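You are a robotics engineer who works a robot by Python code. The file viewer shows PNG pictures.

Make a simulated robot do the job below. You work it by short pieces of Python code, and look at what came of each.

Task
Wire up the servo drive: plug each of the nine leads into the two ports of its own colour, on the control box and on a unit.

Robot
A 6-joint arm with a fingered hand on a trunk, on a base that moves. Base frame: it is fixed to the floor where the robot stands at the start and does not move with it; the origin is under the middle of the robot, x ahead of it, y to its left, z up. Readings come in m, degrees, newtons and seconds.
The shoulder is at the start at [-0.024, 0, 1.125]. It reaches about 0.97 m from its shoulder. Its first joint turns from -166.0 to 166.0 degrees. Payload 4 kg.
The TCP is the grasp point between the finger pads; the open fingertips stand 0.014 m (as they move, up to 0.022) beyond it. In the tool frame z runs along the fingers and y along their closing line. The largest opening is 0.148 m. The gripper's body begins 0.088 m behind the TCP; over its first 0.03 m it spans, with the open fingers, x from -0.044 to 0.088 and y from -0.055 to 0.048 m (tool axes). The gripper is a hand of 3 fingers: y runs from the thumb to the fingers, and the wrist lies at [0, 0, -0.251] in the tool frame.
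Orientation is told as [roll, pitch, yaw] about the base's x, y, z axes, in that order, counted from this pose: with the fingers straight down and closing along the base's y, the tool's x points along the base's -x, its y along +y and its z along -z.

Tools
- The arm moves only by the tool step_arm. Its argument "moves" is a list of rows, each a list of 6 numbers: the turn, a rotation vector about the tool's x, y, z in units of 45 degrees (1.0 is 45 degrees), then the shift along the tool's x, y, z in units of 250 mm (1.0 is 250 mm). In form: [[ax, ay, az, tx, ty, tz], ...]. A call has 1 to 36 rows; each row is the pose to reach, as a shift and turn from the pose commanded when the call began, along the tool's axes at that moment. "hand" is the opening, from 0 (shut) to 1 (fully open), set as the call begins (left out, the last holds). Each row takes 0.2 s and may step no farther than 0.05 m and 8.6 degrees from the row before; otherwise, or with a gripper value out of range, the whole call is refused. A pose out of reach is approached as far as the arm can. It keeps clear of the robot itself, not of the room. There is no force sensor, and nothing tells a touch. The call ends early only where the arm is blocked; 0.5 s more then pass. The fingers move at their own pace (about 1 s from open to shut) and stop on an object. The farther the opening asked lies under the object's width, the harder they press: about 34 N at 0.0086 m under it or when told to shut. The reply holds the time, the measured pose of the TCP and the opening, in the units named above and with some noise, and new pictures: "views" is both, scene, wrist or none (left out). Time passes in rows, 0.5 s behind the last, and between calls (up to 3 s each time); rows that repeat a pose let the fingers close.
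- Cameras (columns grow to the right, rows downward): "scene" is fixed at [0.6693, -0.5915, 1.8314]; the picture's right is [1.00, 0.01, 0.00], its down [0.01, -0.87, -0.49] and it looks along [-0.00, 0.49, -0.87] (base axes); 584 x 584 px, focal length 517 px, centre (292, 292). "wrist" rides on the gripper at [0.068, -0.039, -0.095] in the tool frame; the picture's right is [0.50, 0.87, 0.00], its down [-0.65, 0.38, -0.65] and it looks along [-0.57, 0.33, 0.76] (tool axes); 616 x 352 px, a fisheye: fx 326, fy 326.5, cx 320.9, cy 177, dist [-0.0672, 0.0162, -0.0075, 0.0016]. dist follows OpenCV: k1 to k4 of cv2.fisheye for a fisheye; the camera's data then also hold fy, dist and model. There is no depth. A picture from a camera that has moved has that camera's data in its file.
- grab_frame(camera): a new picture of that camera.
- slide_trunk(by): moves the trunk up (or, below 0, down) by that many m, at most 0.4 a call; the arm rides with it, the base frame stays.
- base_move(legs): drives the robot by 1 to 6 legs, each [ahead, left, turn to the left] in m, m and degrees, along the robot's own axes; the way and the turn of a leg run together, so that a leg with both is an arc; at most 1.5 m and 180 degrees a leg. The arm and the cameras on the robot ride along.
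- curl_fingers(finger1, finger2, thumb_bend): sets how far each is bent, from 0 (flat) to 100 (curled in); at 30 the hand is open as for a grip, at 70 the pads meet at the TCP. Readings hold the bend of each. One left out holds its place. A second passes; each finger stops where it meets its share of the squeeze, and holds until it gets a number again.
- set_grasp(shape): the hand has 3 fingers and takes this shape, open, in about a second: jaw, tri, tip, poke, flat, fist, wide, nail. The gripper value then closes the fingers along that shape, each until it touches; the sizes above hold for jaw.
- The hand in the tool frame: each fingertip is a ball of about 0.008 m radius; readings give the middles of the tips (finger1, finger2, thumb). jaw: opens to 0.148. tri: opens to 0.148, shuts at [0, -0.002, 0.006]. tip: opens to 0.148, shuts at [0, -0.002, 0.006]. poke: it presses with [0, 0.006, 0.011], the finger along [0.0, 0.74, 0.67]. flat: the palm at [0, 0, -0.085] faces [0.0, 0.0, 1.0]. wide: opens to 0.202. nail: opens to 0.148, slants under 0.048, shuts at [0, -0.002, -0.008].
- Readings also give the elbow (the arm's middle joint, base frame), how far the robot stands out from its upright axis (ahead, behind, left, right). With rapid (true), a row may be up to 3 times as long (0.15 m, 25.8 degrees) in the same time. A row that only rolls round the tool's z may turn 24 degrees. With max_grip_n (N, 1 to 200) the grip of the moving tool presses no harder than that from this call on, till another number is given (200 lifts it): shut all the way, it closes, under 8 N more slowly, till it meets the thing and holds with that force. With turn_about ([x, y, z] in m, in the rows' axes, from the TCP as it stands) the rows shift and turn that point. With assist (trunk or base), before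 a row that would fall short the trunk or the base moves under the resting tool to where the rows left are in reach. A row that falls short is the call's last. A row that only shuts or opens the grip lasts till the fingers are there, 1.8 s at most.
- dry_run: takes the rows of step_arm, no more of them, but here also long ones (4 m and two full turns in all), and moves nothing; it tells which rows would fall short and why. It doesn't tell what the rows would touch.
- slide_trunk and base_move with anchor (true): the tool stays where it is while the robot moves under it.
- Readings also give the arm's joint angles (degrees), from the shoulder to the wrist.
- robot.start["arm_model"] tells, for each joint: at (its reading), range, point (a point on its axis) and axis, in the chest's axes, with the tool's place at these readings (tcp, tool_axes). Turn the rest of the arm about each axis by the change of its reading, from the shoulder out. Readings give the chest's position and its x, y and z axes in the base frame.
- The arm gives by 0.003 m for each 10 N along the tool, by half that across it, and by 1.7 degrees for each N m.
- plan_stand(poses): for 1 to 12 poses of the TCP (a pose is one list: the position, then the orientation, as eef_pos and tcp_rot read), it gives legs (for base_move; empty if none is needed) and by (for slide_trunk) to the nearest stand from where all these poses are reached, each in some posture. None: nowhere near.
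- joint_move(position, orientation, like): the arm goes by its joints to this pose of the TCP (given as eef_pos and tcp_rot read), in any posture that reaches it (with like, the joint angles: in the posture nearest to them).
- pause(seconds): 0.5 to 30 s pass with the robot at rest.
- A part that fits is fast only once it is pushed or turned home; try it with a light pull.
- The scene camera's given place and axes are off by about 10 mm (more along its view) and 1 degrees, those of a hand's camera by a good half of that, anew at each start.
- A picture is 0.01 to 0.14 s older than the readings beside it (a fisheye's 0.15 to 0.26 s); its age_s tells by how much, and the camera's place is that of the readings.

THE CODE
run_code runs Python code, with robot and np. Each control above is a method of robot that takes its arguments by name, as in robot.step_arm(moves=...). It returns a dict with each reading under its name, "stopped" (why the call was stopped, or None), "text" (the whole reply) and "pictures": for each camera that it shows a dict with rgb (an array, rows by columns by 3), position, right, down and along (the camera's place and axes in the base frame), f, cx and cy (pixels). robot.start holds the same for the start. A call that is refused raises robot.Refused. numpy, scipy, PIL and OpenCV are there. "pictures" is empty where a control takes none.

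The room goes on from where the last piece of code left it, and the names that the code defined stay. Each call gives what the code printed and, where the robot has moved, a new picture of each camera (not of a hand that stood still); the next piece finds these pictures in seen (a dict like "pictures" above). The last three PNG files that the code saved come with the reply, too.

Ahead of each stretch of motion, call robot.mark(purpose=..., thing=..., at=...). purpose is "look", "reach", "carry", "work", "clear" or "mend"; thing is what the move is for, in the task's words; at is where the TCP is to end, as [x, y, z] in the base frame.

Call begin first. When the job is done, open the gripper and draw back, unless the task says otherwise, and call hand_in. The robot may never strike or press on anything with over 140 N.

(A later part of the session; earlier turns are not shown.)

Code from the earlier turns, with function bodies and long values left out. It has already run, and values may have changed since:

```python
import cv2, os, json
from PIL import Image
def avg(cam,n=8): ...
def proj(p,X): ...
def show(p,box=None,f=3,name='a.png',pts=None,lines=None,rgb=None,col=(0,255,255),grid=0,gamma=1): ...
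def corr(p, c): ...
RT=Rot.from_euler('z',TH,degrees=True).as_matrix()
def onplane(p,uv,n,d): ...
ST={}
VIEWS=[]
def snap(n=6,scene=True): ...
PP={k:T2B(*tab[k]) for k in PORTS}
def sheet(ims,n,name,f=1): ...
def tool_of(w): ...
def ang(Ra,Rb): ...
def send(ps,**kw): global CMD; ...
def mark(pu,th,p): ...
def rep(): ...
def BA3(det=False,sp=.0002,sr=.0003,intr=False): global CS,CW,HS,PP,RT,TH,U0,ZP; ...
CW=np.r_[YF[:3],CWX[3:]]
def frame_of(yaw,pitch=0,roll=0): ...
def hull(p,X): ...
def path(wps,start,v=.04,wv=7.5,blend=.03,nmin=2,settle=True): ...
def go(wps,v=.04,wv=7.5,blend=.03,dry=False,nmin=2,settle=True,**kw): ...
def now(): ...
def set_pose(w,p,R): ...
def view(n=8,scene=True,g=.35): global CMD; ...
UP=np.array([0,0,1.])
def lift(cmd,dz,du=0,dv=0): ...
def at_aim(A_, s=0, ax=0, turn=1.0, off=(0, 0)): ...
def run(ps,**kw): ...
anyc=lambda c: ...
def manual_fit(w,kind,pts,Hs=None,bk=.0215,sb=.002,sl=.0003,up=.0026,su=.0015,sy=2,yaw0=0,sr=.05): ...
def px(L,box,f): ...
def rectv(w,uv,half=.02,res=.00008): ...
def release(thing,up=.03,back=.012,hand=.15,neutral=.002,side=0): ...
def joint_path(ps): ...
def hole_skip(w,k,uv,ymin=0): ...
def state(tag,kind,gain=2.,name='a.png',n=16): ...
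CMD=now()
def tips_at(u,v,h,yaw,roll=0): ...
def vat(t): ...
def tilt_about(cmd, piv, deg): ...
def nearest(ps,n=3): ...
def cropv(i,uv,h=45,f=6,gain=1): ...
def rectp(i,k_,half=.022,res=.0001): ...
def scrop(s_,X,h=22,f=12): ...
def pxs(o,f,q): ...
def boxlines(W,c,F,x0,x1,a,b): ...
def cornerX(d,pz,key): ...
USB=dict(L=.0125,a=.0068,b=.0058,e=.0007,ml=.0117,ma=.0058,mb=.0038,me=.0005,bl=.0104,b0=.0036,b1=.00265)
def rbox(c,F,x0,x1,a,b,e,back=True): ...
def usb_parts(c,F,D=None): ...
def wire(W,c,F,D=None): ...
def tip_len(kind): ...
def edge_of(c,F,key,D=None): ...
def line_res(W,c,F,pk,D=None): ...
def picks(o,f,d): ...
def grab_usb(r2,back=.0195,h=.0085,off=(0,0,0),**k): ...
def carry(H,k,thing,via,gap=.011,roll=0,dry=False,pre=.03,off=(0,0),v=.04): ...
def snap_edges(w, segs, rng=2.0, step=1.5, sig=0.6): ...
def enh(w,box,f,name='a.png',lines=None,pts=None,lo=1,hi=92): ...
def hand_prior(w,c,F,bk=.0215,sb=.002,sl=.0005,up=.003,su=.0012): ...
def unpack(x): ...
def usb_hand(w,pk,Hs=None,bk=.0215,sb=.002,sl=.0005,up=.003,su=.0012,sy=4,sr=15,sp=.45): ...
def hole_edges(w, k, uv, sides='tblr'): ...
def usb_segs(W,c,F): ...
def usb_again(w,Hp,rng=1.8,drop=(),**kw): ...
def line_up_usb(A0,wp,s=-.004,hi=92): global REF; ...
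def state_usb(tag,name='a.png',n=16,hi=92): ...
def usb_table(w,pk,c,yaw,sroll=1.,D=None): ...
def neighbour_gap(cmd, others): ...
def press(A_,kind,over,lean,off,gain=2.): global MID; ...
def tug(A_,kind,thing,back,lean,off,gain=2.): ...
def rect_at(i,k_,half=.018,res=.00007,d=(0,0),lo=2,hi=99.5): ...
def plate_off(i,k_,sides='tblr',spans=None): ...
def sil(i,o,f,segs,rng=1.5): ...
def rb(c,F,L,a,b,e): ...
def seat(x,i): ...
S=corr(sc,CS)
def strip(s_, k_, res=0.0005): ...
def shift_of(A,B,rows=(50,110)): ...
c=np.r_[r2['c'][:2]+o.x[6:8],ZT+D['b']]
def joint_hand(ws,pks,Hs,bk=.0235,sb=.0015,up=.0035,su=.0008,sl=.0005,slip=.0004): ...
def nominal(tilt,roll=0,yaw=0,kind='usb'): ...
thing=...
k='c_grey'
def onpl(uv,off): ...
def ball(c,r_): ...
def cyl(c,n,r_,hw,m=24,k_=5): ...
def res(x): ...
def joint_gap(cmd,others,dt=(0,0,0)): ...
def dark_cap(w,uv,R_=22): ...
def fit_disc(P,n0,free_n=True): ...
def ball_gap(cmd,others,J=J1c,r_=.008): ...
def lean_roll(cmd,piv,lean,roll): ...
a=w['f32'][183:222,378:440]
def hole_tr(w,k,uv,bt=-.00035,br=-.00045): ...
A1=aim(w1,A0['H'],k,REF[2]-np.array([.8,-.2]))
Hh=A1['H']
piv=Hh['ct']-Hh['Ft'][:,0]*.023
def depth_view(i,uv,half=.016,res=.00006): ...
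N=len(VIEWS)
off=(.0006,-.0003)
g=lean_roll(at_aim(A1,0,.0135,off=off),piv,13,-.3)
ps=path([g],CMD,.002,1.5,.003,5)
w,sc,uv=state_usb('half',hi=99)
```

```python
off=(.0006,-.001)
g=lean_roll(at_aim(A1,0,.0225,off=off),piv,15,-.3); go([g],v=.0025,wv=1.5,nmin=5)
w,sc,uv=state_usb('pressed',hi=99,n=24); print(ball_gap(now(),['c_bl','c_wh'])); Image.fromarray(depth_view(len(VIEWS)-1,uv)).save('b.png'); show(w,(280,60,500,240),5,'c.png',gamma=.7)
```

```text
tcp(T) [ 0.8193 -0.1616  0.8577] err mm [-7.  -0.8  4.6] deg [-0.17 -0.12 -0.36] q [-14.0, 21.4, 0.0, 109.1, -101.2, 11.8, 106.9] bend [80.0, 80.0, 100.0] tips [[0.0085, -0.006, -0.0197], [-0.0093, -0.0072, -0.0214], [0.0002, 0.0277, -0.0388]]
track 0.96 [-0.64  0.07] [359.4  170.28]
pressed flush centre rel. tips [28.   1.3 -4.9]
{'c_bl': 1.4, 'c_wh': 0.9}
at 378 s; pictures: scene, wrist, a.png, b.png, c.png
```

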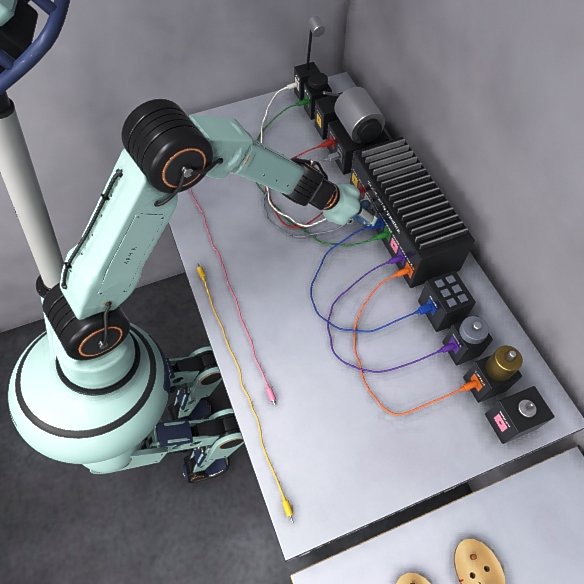

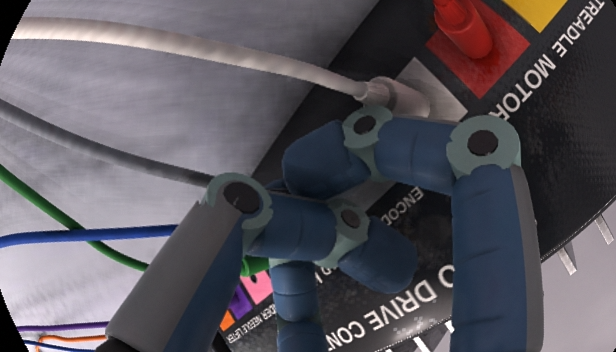

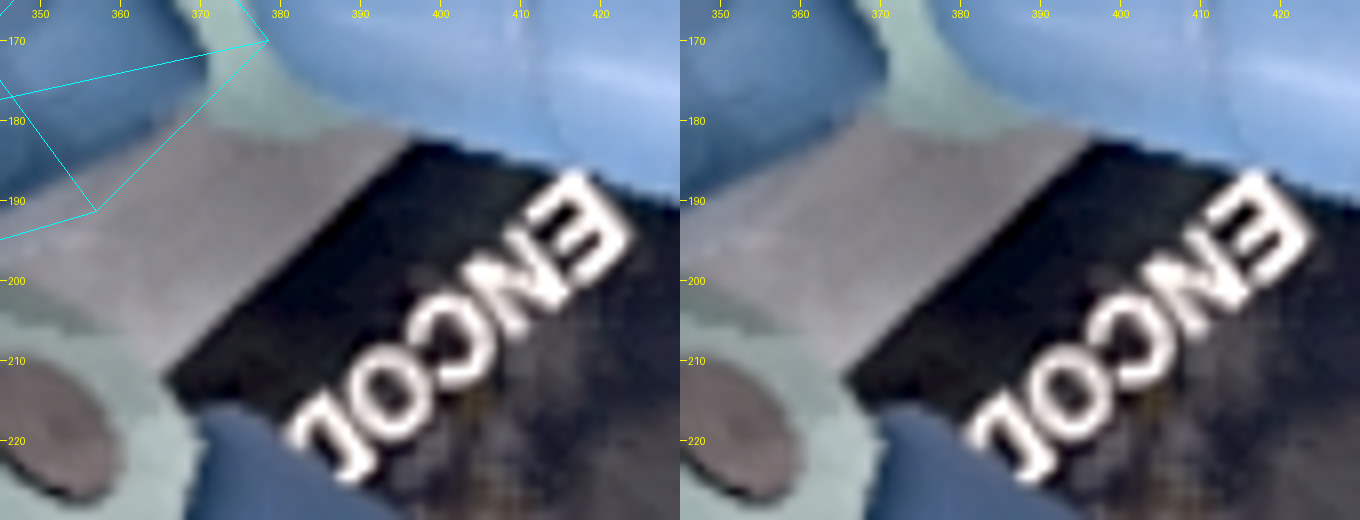

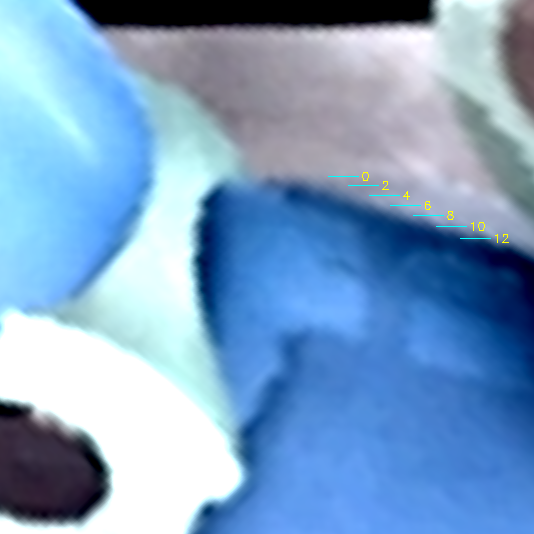

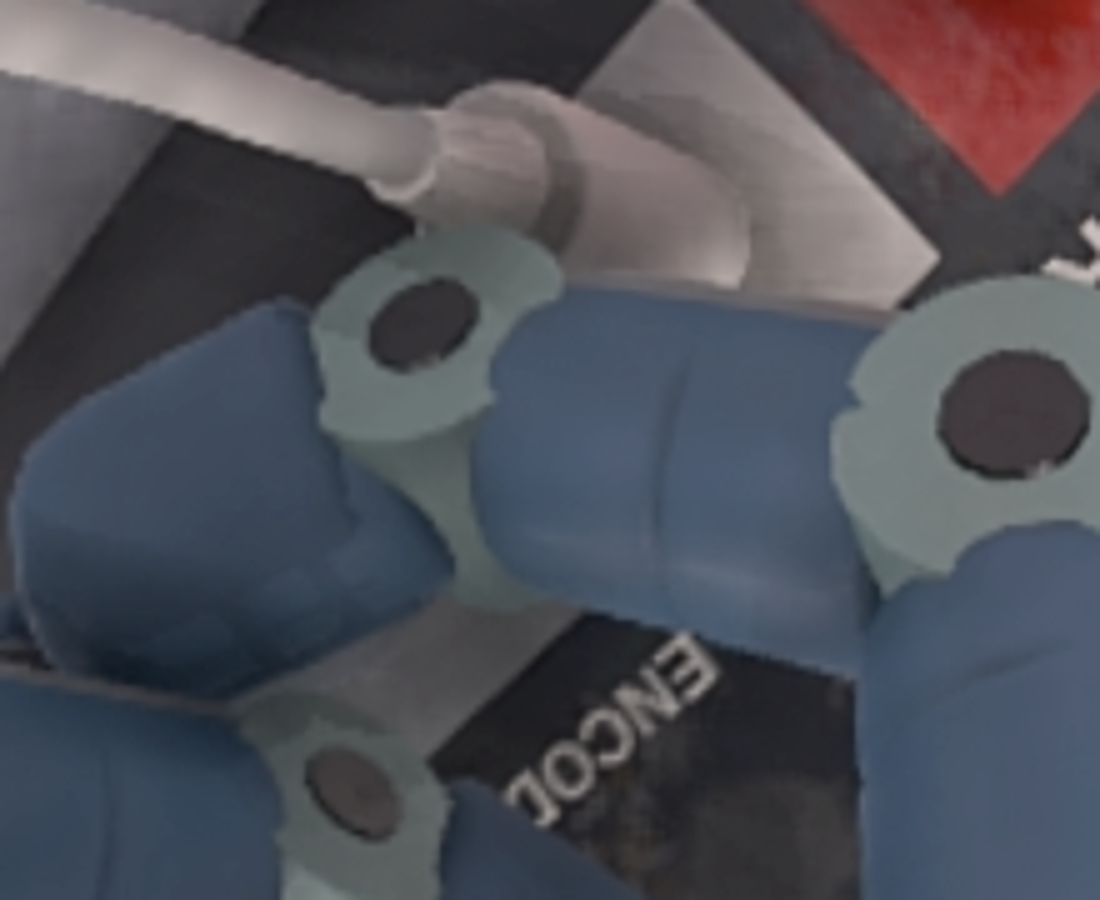

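```python
def corner_view(w_,uv,gaps=(0,2,4),lo=5,hi=99.5,mode=0):
    W=corr(w_,CW); X0=onplane(W,np.array([uv]),RT[:,0],U0)[0]; res=.00004; a,b=np.meshgrid(np.arange(-.002,.02,res),np.arange(-.011,.003,res))
    q=proj(W,X0-a.reshape(-1,1)*RT[:,1]-b.reshape(-1,1)*UP).reshape(*a.shape,2).astype(np.float32)-.5; im=cv2.remap(w_['f32'].astype(np.float32),q[...,0],q[...,1],cv2.INTER_CUBIC)
    if mode: im=np.repeat((np.log(im[...,2]+3)-np.log(im[...,0]+3))[...,None],3,2)
    ref=im[40:170,130:400]; l,h=np.percentile(ref,[lo,hi]); im=np.ascontiguousarray((np.clip((im-l)/(h-l),0,1)*255).astype(np.uint8)); out=im.copy()
    for gap,c_ in zip(gaps,[(0,255,0),(255,255,0),(255,0,0)]):
        Q=(onplane(W,hull(W,rb(X0-(gap/1000+.01275)*RT[:,0],frame_of(0),.01275,.0072,.0061,.0012)),RT[:,0],U0)-X0)@RT
        cv2.polylines(out,[np.c_[(-Q[:,1]+.002)/res,(-Q[:,2]+.011)/res].astype(np.int32)],True,c_,1)
    return np.hstack([im,out])
w2=avg('wrist',80); set_pose(w2,*tool_of(w)); w2['st']=w['st']
Image.fromarray(np.vstack([corner_view(w2,uv),corner_view(w2,uv,mode=1,hi=90),corner_view(VIEWS[-2][0],np.array([370.33,173.09]),hi=99)])).save('a.png')
s2=avg('scene',20); uvs=proj(S,PP[k])[0]; show(s2,(uvs[0]-30,uvs[1]-25,uvs[0]+20,uvs[1]+25),16,'b.png',gamma=.7,pts=[uvs])
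```

```text
at 378 s; pictures: a.png, b.png
```

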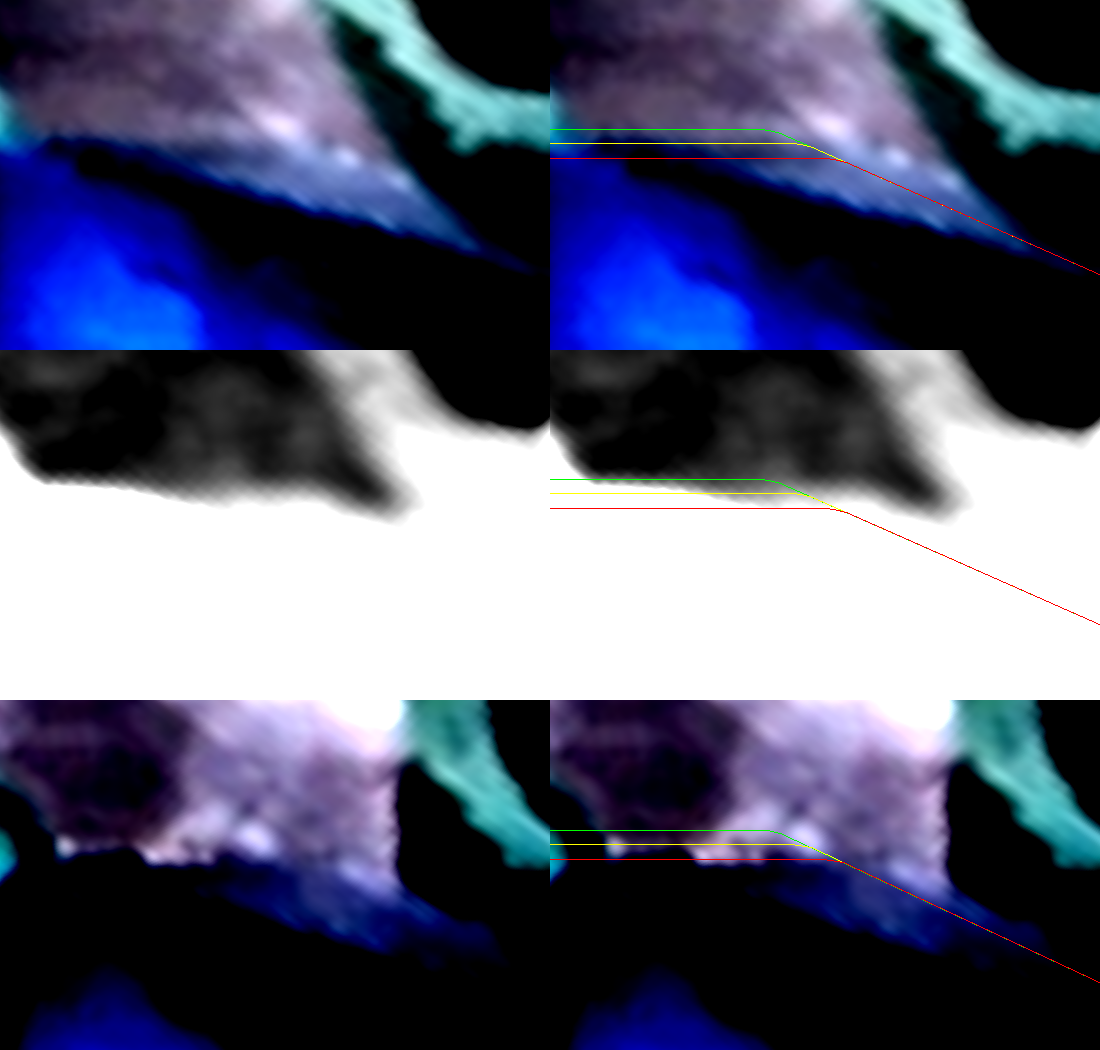

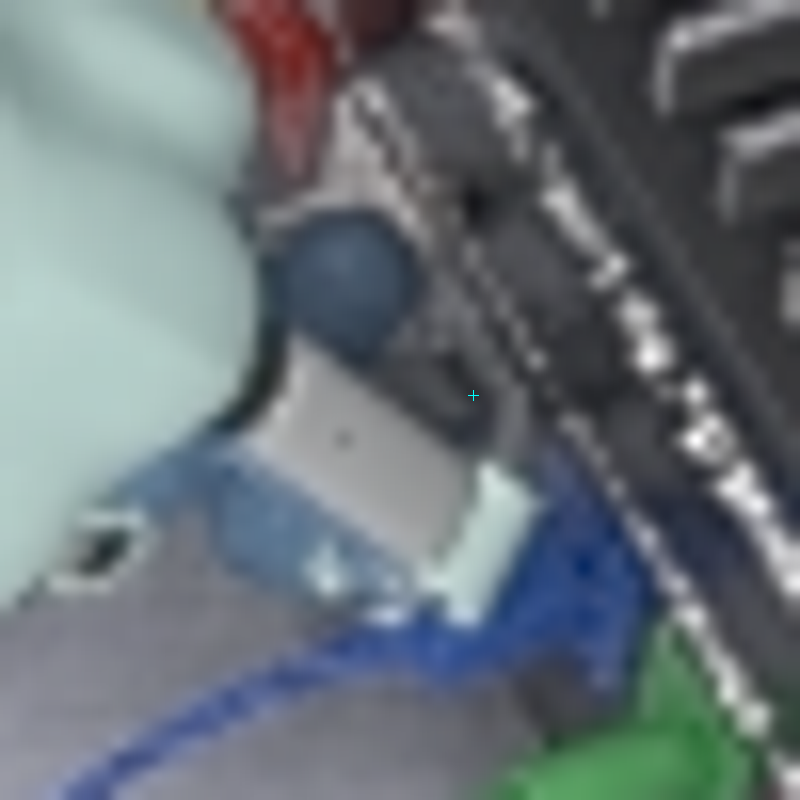

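```python
ids=[i for i in range(len(VIEWS)-6,len(VIEWS)) if VIEWS[i][1] is not None]; print([(i,round(VIEWS[i][0]['st']['clock'])) for i in ids])
def sview(s_,k_,res=.0001,hi=110):
    # plane through the plug's top face; the plate lies along the top line
    a,b=np.meshgrid(np.arange(-.02,.02,res),np.arange(-.012,.028,res)); X=PP[k_]+.006*UP-a.reshape(-1,1)*RT[:,1]-b.reshape(-1,1)*RT[:,0]
    q=proj(S,X).reshape(*a.shape,2).astype(np.float32)-.5; im=np.ascontiguousarray(np.clip((cv2.remap(s_['f32'].astype(np.float32),q[...,0],q[...,1],cv2.INTER_CUBIC)-25)/(hi-25),0,1)*255).astype(np.uint8)
    for t in range(0,13,4): cv2.line(im,(0,120+t*10),(14,120+t*10),(255,255,0)); cv2.line(im,(386,120+t*10),(400,120+t*10),(255,255,0))
    return im
s2=avg('scene',40)
sheet([sview(VIEWS[i][1],k) for i in ids[:-1]]+[sview(s2,k),sview(VIEWS[160][1] if VIEWS[160][1] else s2,'u_grey',hi=130)],3,'a.png')
```

```text
[(161, 369), (163, 372), (164, 374), (165, 376), (166, 378)]
at 378 s; pictures: a.png
```

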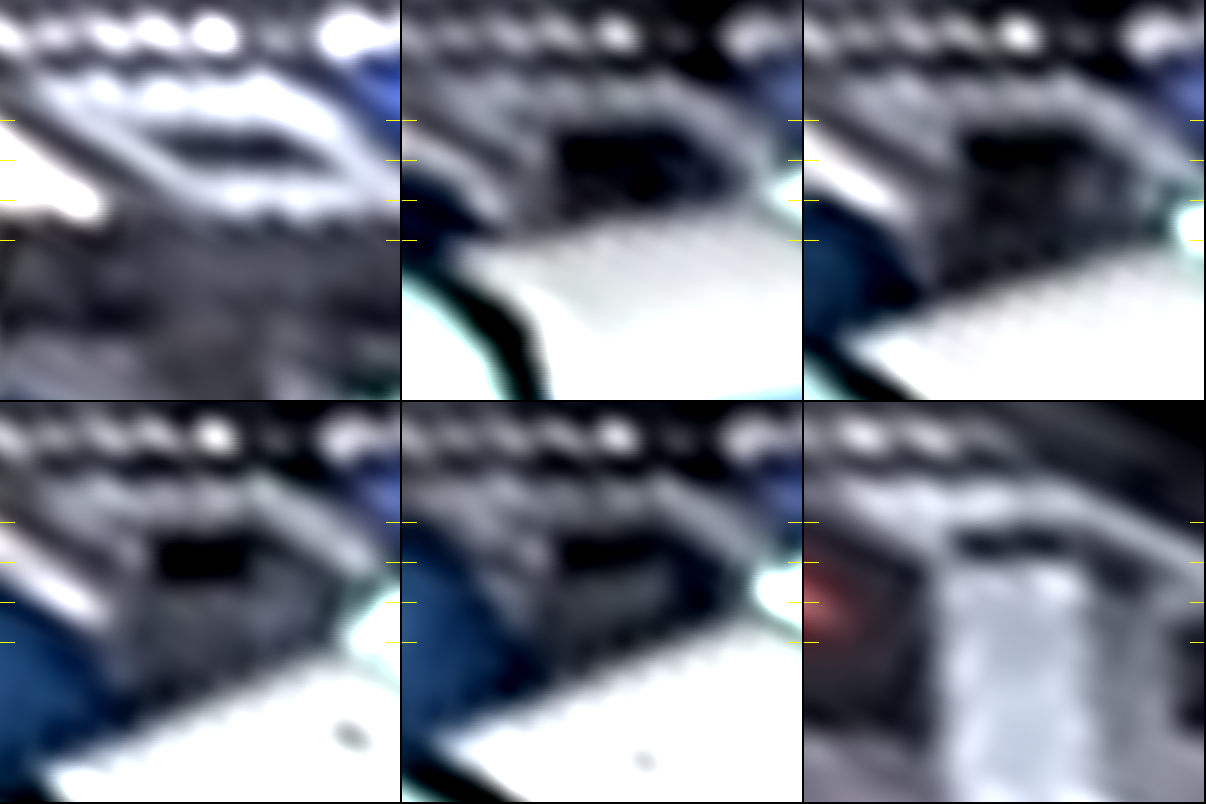

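```python
import inspect
w_,sc_=snap(24,True); rep()
Image.fromarray(np.hstack([sview(sc_,q) for q in ['c_wh','c_grey','c_bl','u_grey']])).save('a.png')
Image.fromarray(np.clip(w_['f32']*1.6,0,255).astype(np.uint8)).resize((1232,704),Image.BICUBIC).save('b.png')
Image.fromarray(np.clip(sc_['f32']*1.3,0,255).astype(np.uint8)).resize((1168,1168),Image.BICUBIC).save('c.png')
```

```text
tcp(T) [ 0.8193 -0.1616  0.8577] err mm [-7.  -0.8  4.6] deg [-0.17 -0.12 -0.36] q [-14.0, 21.4, 0.0, 109.1, -101.2, 11.8, 106.9] bend [80.0, 80.0, 100.0] tips [[0.0085, -0.006, -0.0197], [-0.0093, -0.0072, -0.0214], [0.0002, 0.0277, -0.0388]]
at 378 s; pictures: a.png, b.png, c.png
```

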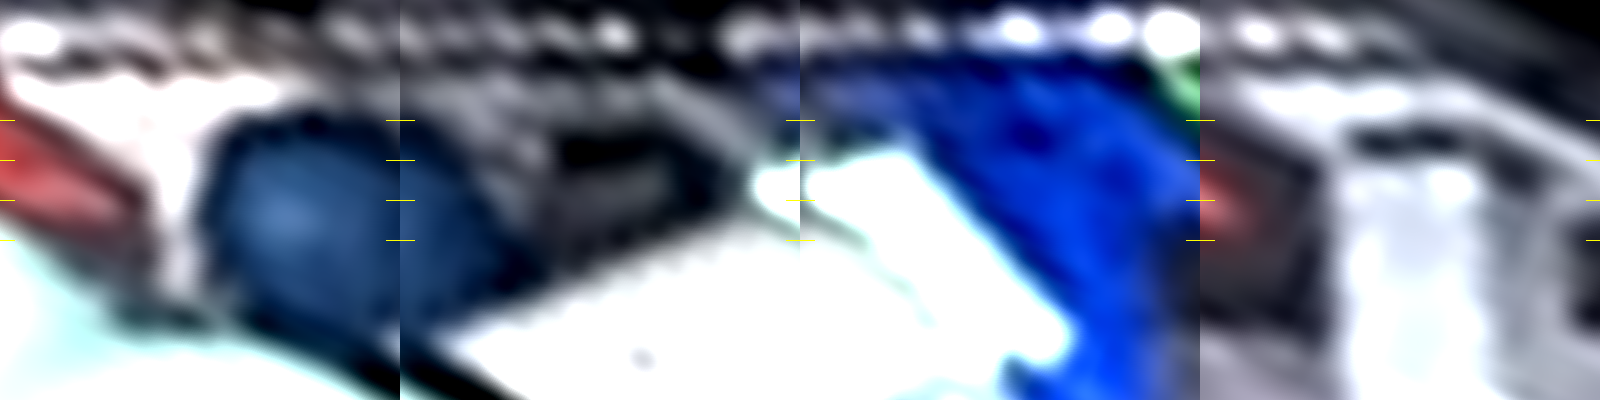

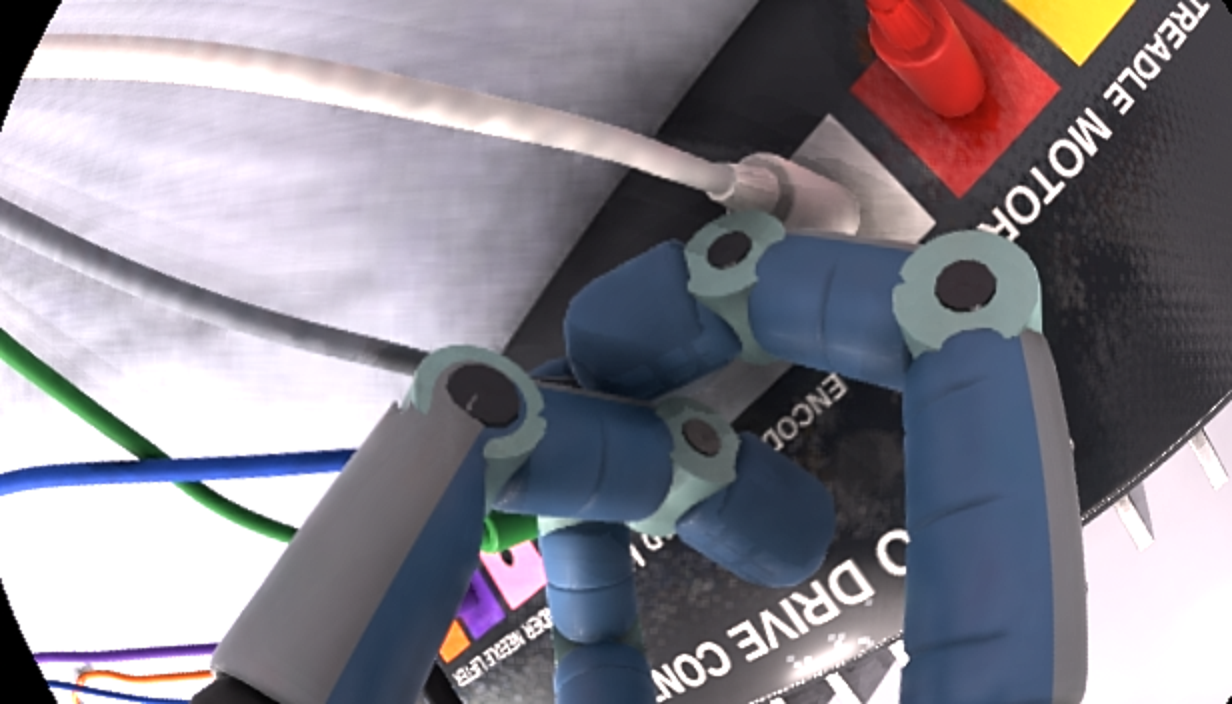

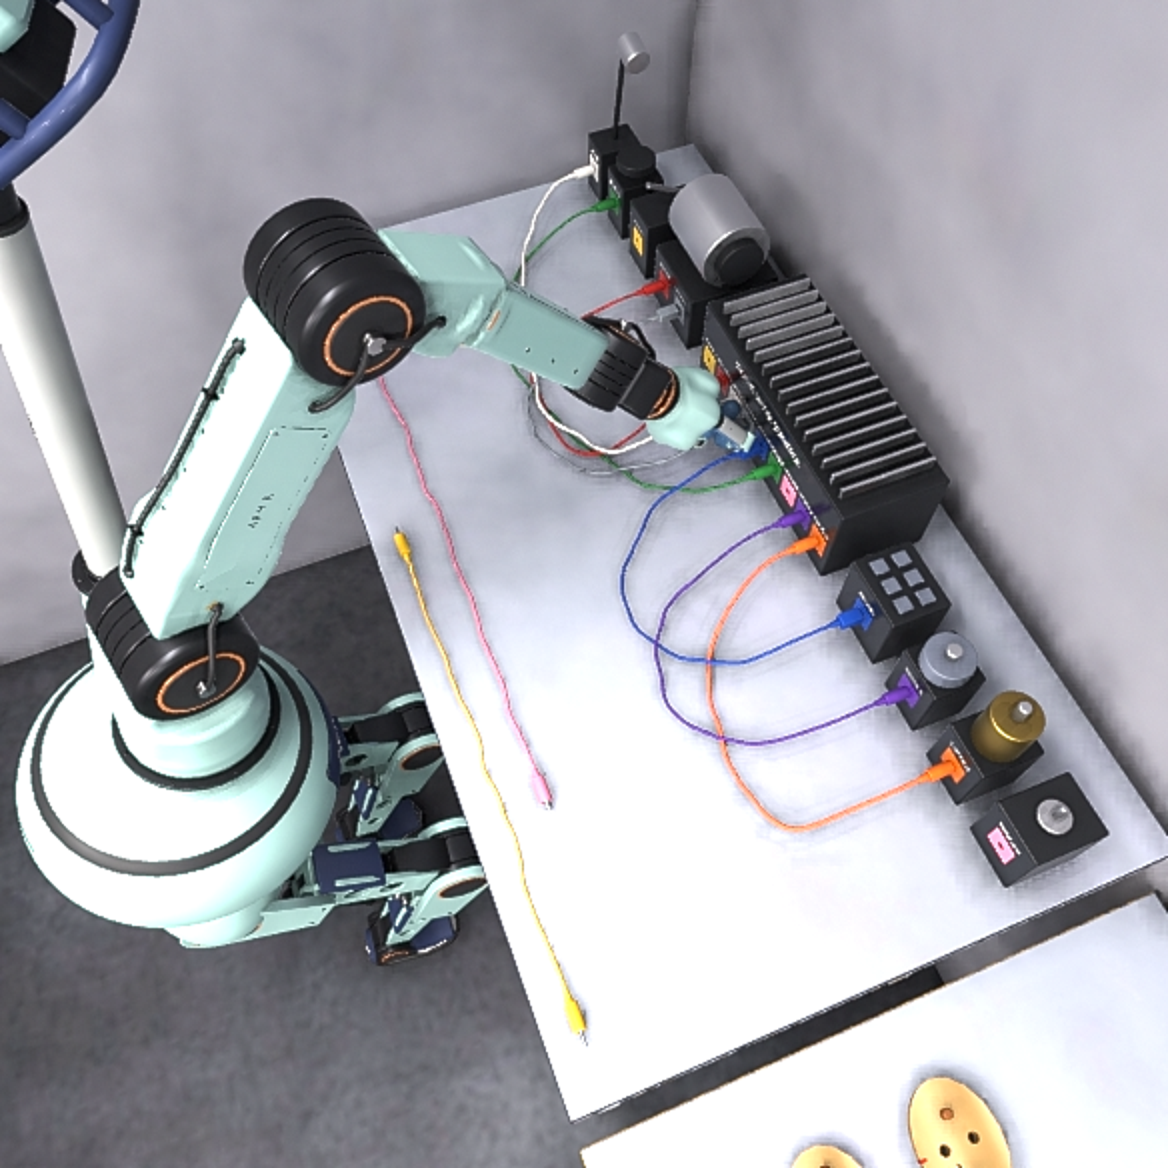

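```python
sc_prev=sc_; p_prev=now()[0].copy(); tips_prev=np.array(ST['fingertips'][:2]).mean(0); Rp=now()[1]
g=lean_roll(at_aim(A1,0,.025,off=(.0006,-.002)),piv,15,-.3)
print((g[0]-CMD[0])@RT*1000, ang(g[1],CMD[1]))
mark('work',thing,g[0]); go([g],v=.002,wv=1.5,nmin=4)
w,sc,uv=state_usb('pressed',n=24)
sc=avg('scene',8)
print('tips moved',((now()[0]+now()[1]@np.array(ST['fingertips'][:2]).mean(0)-p_prev-Rp@tips_prev)@RT*1000).round(2))
Image.fromarray(np.hstack([sview(sc_prev,'c_grey'),sview(sc,'c_grey'),sview(sc,'u_grey')])).save('b.png')
```

```text
[ 2.50000000e+00 -4.38489861e-14 -1.00000000e+00] 0.0
tcp(T) [ 0.8205 -0.161   0.858 ] err mm [-8.3 -0.1  5.9] deg [-0.23 -0.16 -0.34] q [-13.9, 21.6, 0.0, 108.8, -100.9, 11.8, 106.5] bend [80.0, 80.0, 100.0] tips [[0.0083, -0.0065, -0.0203], [-0.0075, -0.0073, -0.0219], [0.0002, 0.0277, -0.0388]]
track 0.97 [-0.13  0.54] [357.85 171.07]
pressed flush centre rel. tips [27.4  0.4 -4.9]
tips moved [0.6  1.42 0.47]
at 379 s; pictures: scene, wrist, a.png, b.png
```

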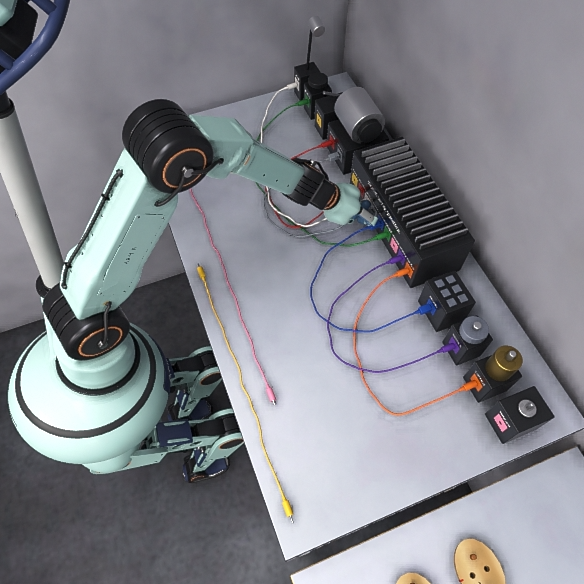

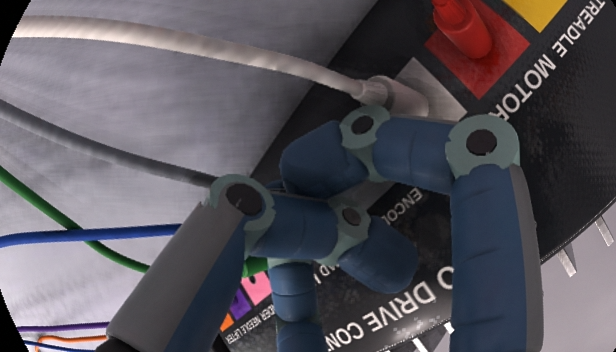

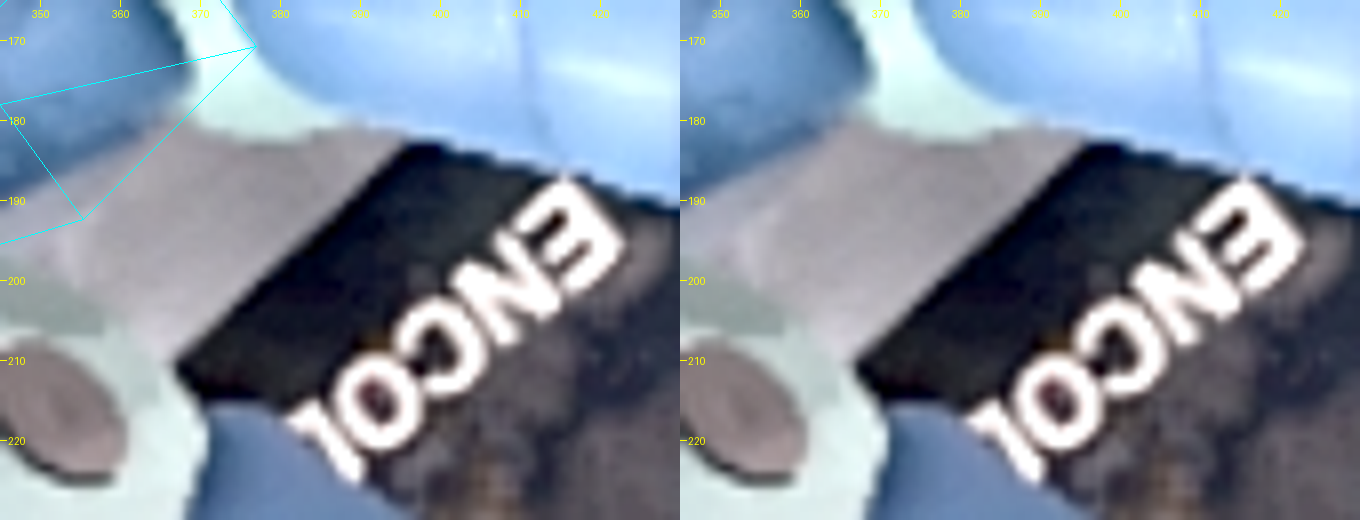

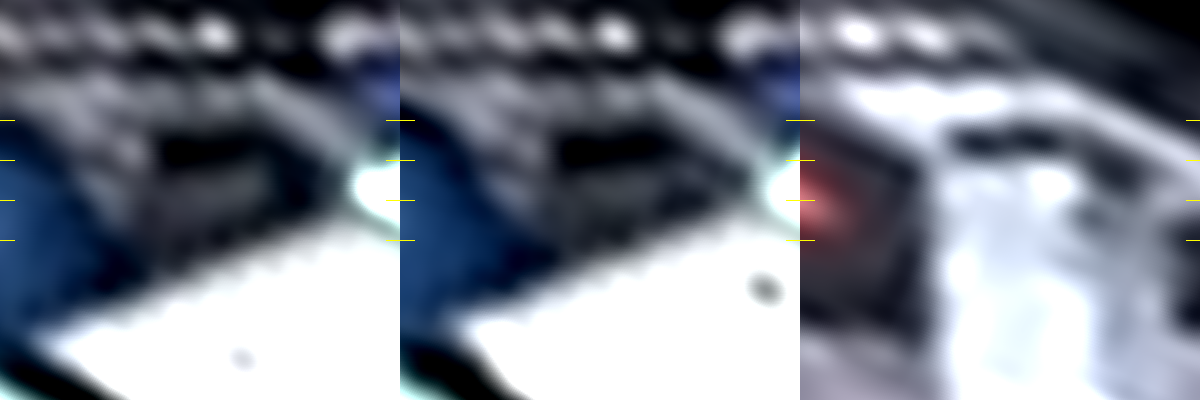

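```python
g=lean_roll(at_aim(A1,0,.0095,off=(.0006,0)),piv,15,-.3)
mark('work',thing,g[0]); go([g],v=.006,wv=1.5,nmin=4)
sc_prev=sc
w,sc,uv=state_usb('pulled',n=24)
sc=avg('scene',8)
Image.fromarray(np.hstack([sview(sc_prev,'c_grey'),sview(sc,'c_grey'),sview(sc,'u_grey')])).save('b.png')
print(ball_gap(now(),['c_wh','c_bl']))
```

```text
tcp(T) [ 0.8128 -0.161   0.8558] err mm [-0.5 -0.2  1.7] deg [ 0.02  0.01 -0.36] q [-14.2, 20.6, 0.0, 110.8, -105.3, 12.0, 111.1] bend [78.0, 78.0, 100.0] tips [[0.0084, -0.0008, -0.0157], [-0.0093, -0.0025, -0.0171], [0.0002, 0.0293, -0.0405]]
track 0.98 [0.04 0.12] [370.34 172.04]
pulled flush centre rel. tips [28.   1.3 -3.2]
{'c_wh': 1.4, 'c_bl': 0.6}
at 380 s; pictures: scene, wrist, a.png, b.png
```

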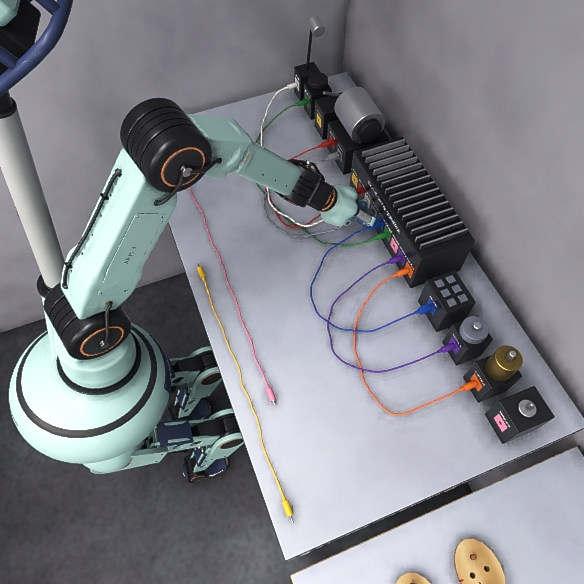

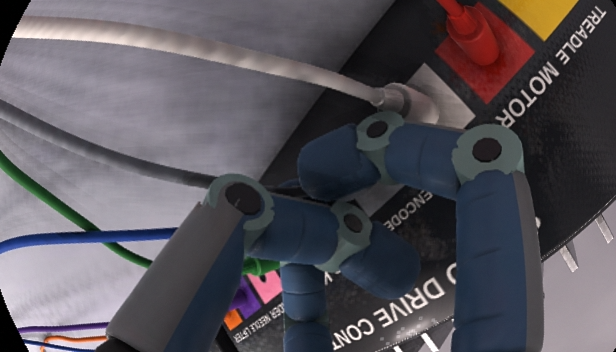

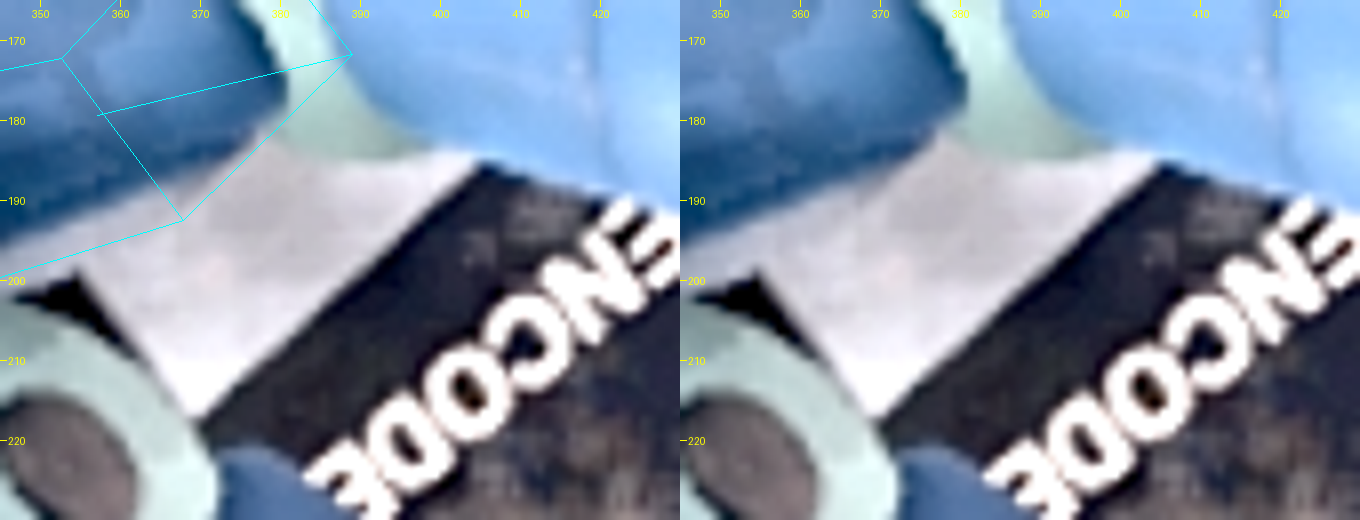

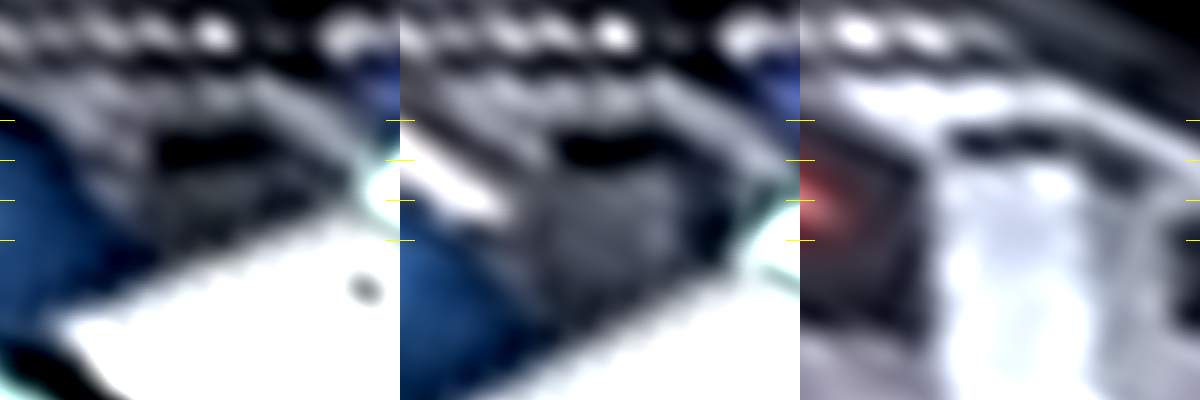

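```python
g=lean_roll(at_aim(A1,0,.0068,off=(.0004,.0006)),piv,15,-.3)
go([g],v=.004,wv=1.5,nmin=3)
sc_prev=sc
w,sc,uv=state_usb('pulled',n=24)
sc=avg('scene',8)
Image.fromarray(np.hstack([sview(sc_prev,'c_grey'),sview(sc,'c_grey'),sview(sc,'u_grey')])).save('b.png')
print(ball_gap(now(),['c_wh','c_bl']))
```

```text
tcp(T) [ 0.8112 -0.1609  0.8557] err mm [0.6 0.1 1.1] deg [ 0.05  0.12 -0.33] q [-14.2, 20.5, 0.0, 111.1, -105.9, 12.1, 111.8] bend [77.0, 77.0, 100.0] tips [[0.0087, 0.0001, -0.0151], [-0.0096, -0.0018, -0.0166], [-0.0005, 0.0285, -0.0383]]
track 0.97 [0.33 0.81] [373.46 172.88]
pulled flush centre rel. tips [28.6  1.4 -2.5]
{'c_wh': 2.3, 'c_bl': 1.3}
at 381 s; pictures: scene, wrist, a.png, b.png
```

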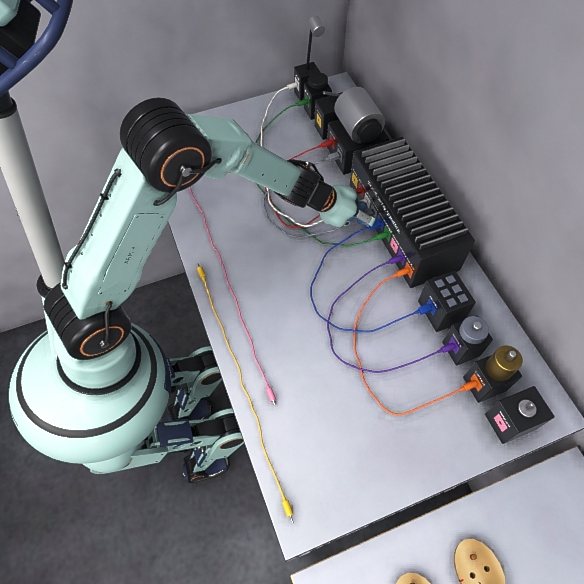

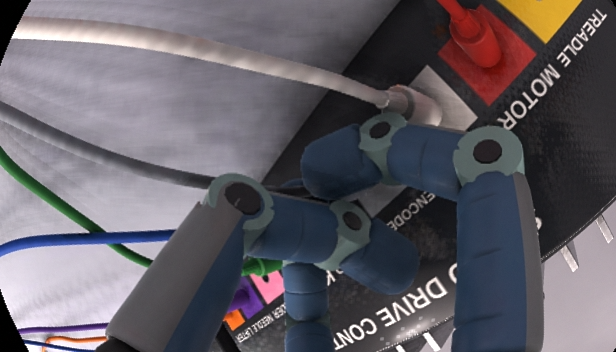

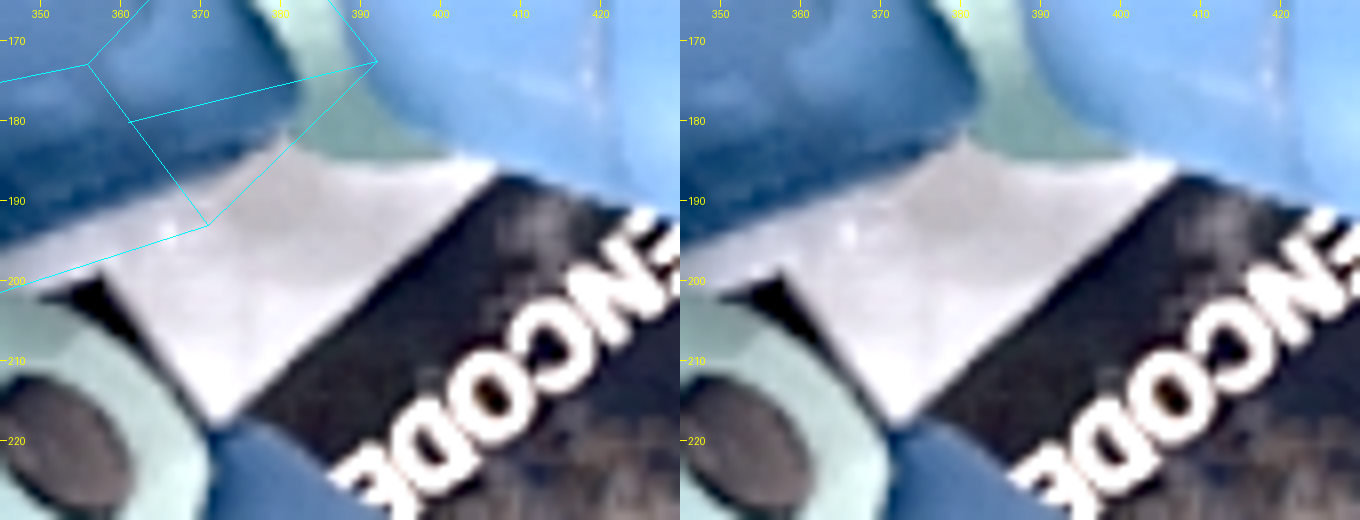

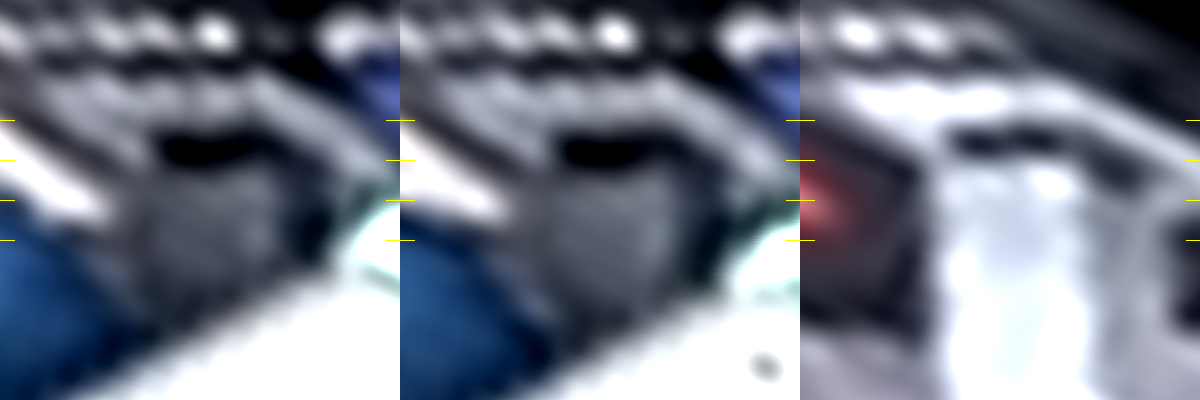

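```python
n0=lift(CMD,0,.002); w1=lift(n0,.042,-.016); mark('clear',thing,w1[0])
ps=[n0]+[(n0[0]+(w1[0]-n0[0])*t,n0[1]) for t in(.04,.3,.72,.96,1)]
joint_path(ps)
send(ps,hand=.15,max_grip_n=28); rep()
vi,w,sc=view(24,True); sc=avg('scene',10)
Image.fromarray(np.hstack([sview(sc,q,hi=140) for q in ['c_wh','c_grey','c_bl','u_grey']])).save('b.png')
W=corr(w,CW); print([ (q,proj(W,PP[q]).round(0).tolist()) for q in ['c_wh','c_grey','c_bl']])
Image.fromarray(np.clip(w['f32']*1.5,0,255).astype(np.uint8)).resize((1232,704),Image.BICUBIC).save('a.png')
```

```text
min |j5| 12 max step [0. 3. 1. 9. 0. 9.] range [ -15.   15.  111. -108.   12.   92.] [-14.  21. 113. -86.  12. 113.] err 0.0
tcp(T) [ 0.7954 -0.1607  0.8973] err mm [-1.2  0.3  0.6] deg [ 0.15  0.06 -0.21] q [-14.9, 14.4, 0.0, 112.8, -84.7, 12.1, 90.7] bend [69.0, 69.0, 58.0] tips [[0.0161, 0.0105, -0.0079], [-0.0175, 0.0103, -0.008], [0.0002, -0.0197, -0.0077]]
[('c_wh', [[379.0, 56.0]]), ('c_grey', [[337.0, 107.0]]), ('c_bl', [[302.0, 152.0]])]
at 383 s; pictures: scene, wrist, b.png, a.png
```

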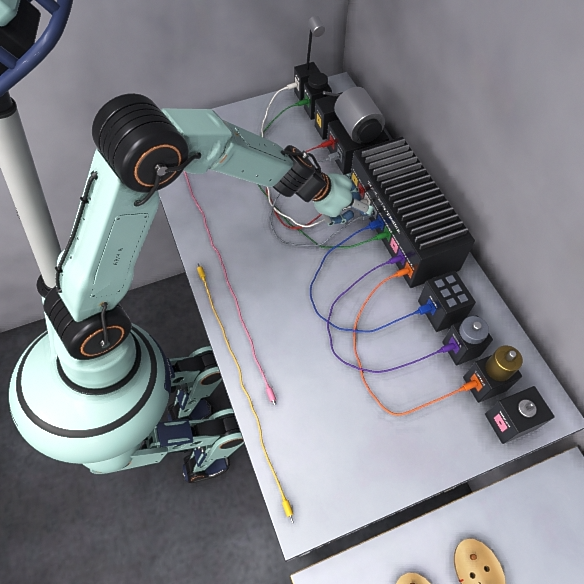

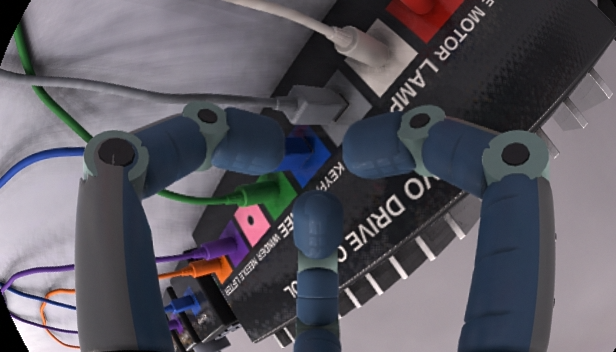

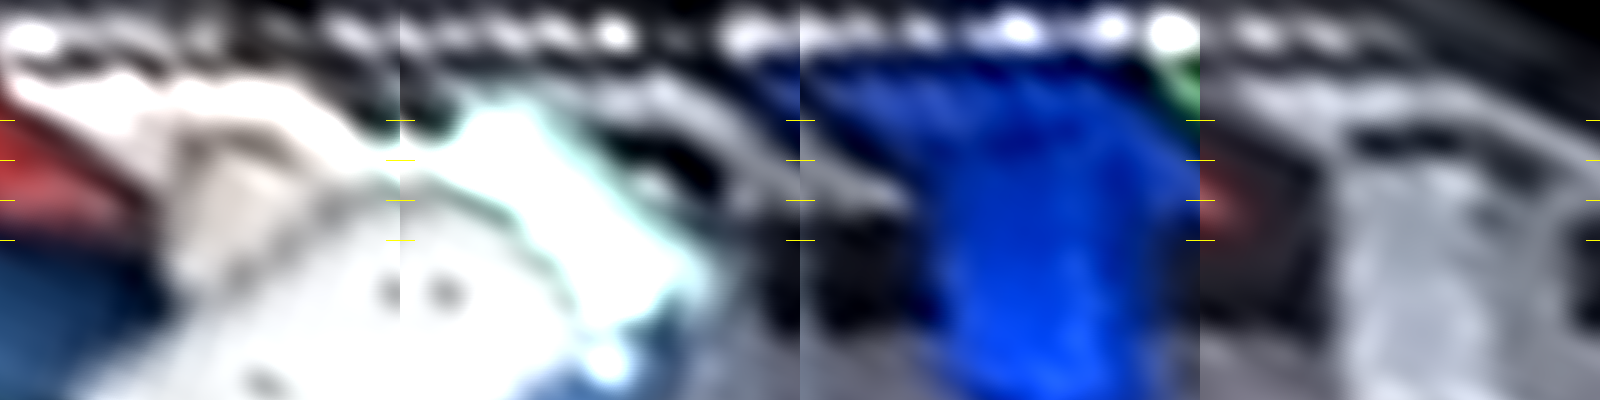

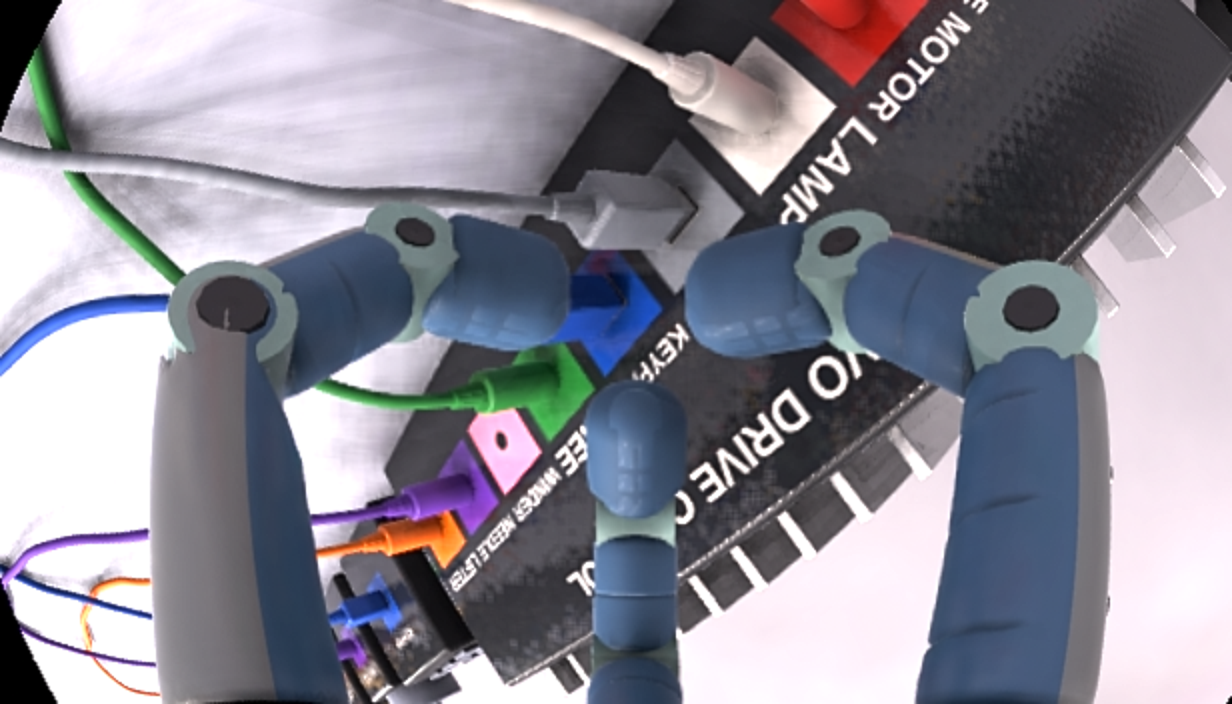

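```python
w=avg('wrist',40); w['st']=dict(ST); set_pose(w,*CMD); W=corr(w,CW)
b=(270,60,380,175)
L_=[]
for q in ['c_grey','c_bl']:
    L_+=boxlines(W,PP[q]-RT[:,0]*USB['L'],frame_of(0),-USB['L'],USB['L'],USB['a'],USB['b'])
a=np.array(enh(w,b,7,None,hi=130)); c=np.array(enh(w,b,7,None,hi=130,lines=L_))
Image.fromarray(np.hstack([a,c])).save('a.png')
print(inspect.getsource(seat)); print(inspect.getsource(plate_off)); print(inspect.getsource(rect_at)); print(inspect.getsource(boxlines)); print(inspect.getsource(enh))
```

```text
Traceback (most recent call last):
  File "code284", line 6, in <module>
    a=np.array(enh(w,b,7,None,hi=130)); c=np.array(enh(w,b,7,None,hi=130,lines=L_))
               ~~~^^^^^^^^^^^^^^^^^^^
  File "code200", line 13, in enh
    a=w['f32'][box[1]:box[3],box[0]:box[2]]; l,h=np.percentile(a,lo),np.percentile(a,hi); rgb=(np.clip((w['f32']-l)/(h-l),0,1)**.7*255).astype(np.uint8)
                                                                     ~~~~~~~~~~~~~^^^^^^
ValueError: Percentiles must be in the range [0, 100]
at 383 s; pictures: none, as the robot has not moved
```

```python
a=np.array(enh(w,b,7,None,hi=92)); c=np.array(enh(w,b,7,None,hi=92,lines=L_))
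Image.fromarray(np.hstack([a,c])).save('a.png')
```

```text
at 383 s; pictures: a.png
```

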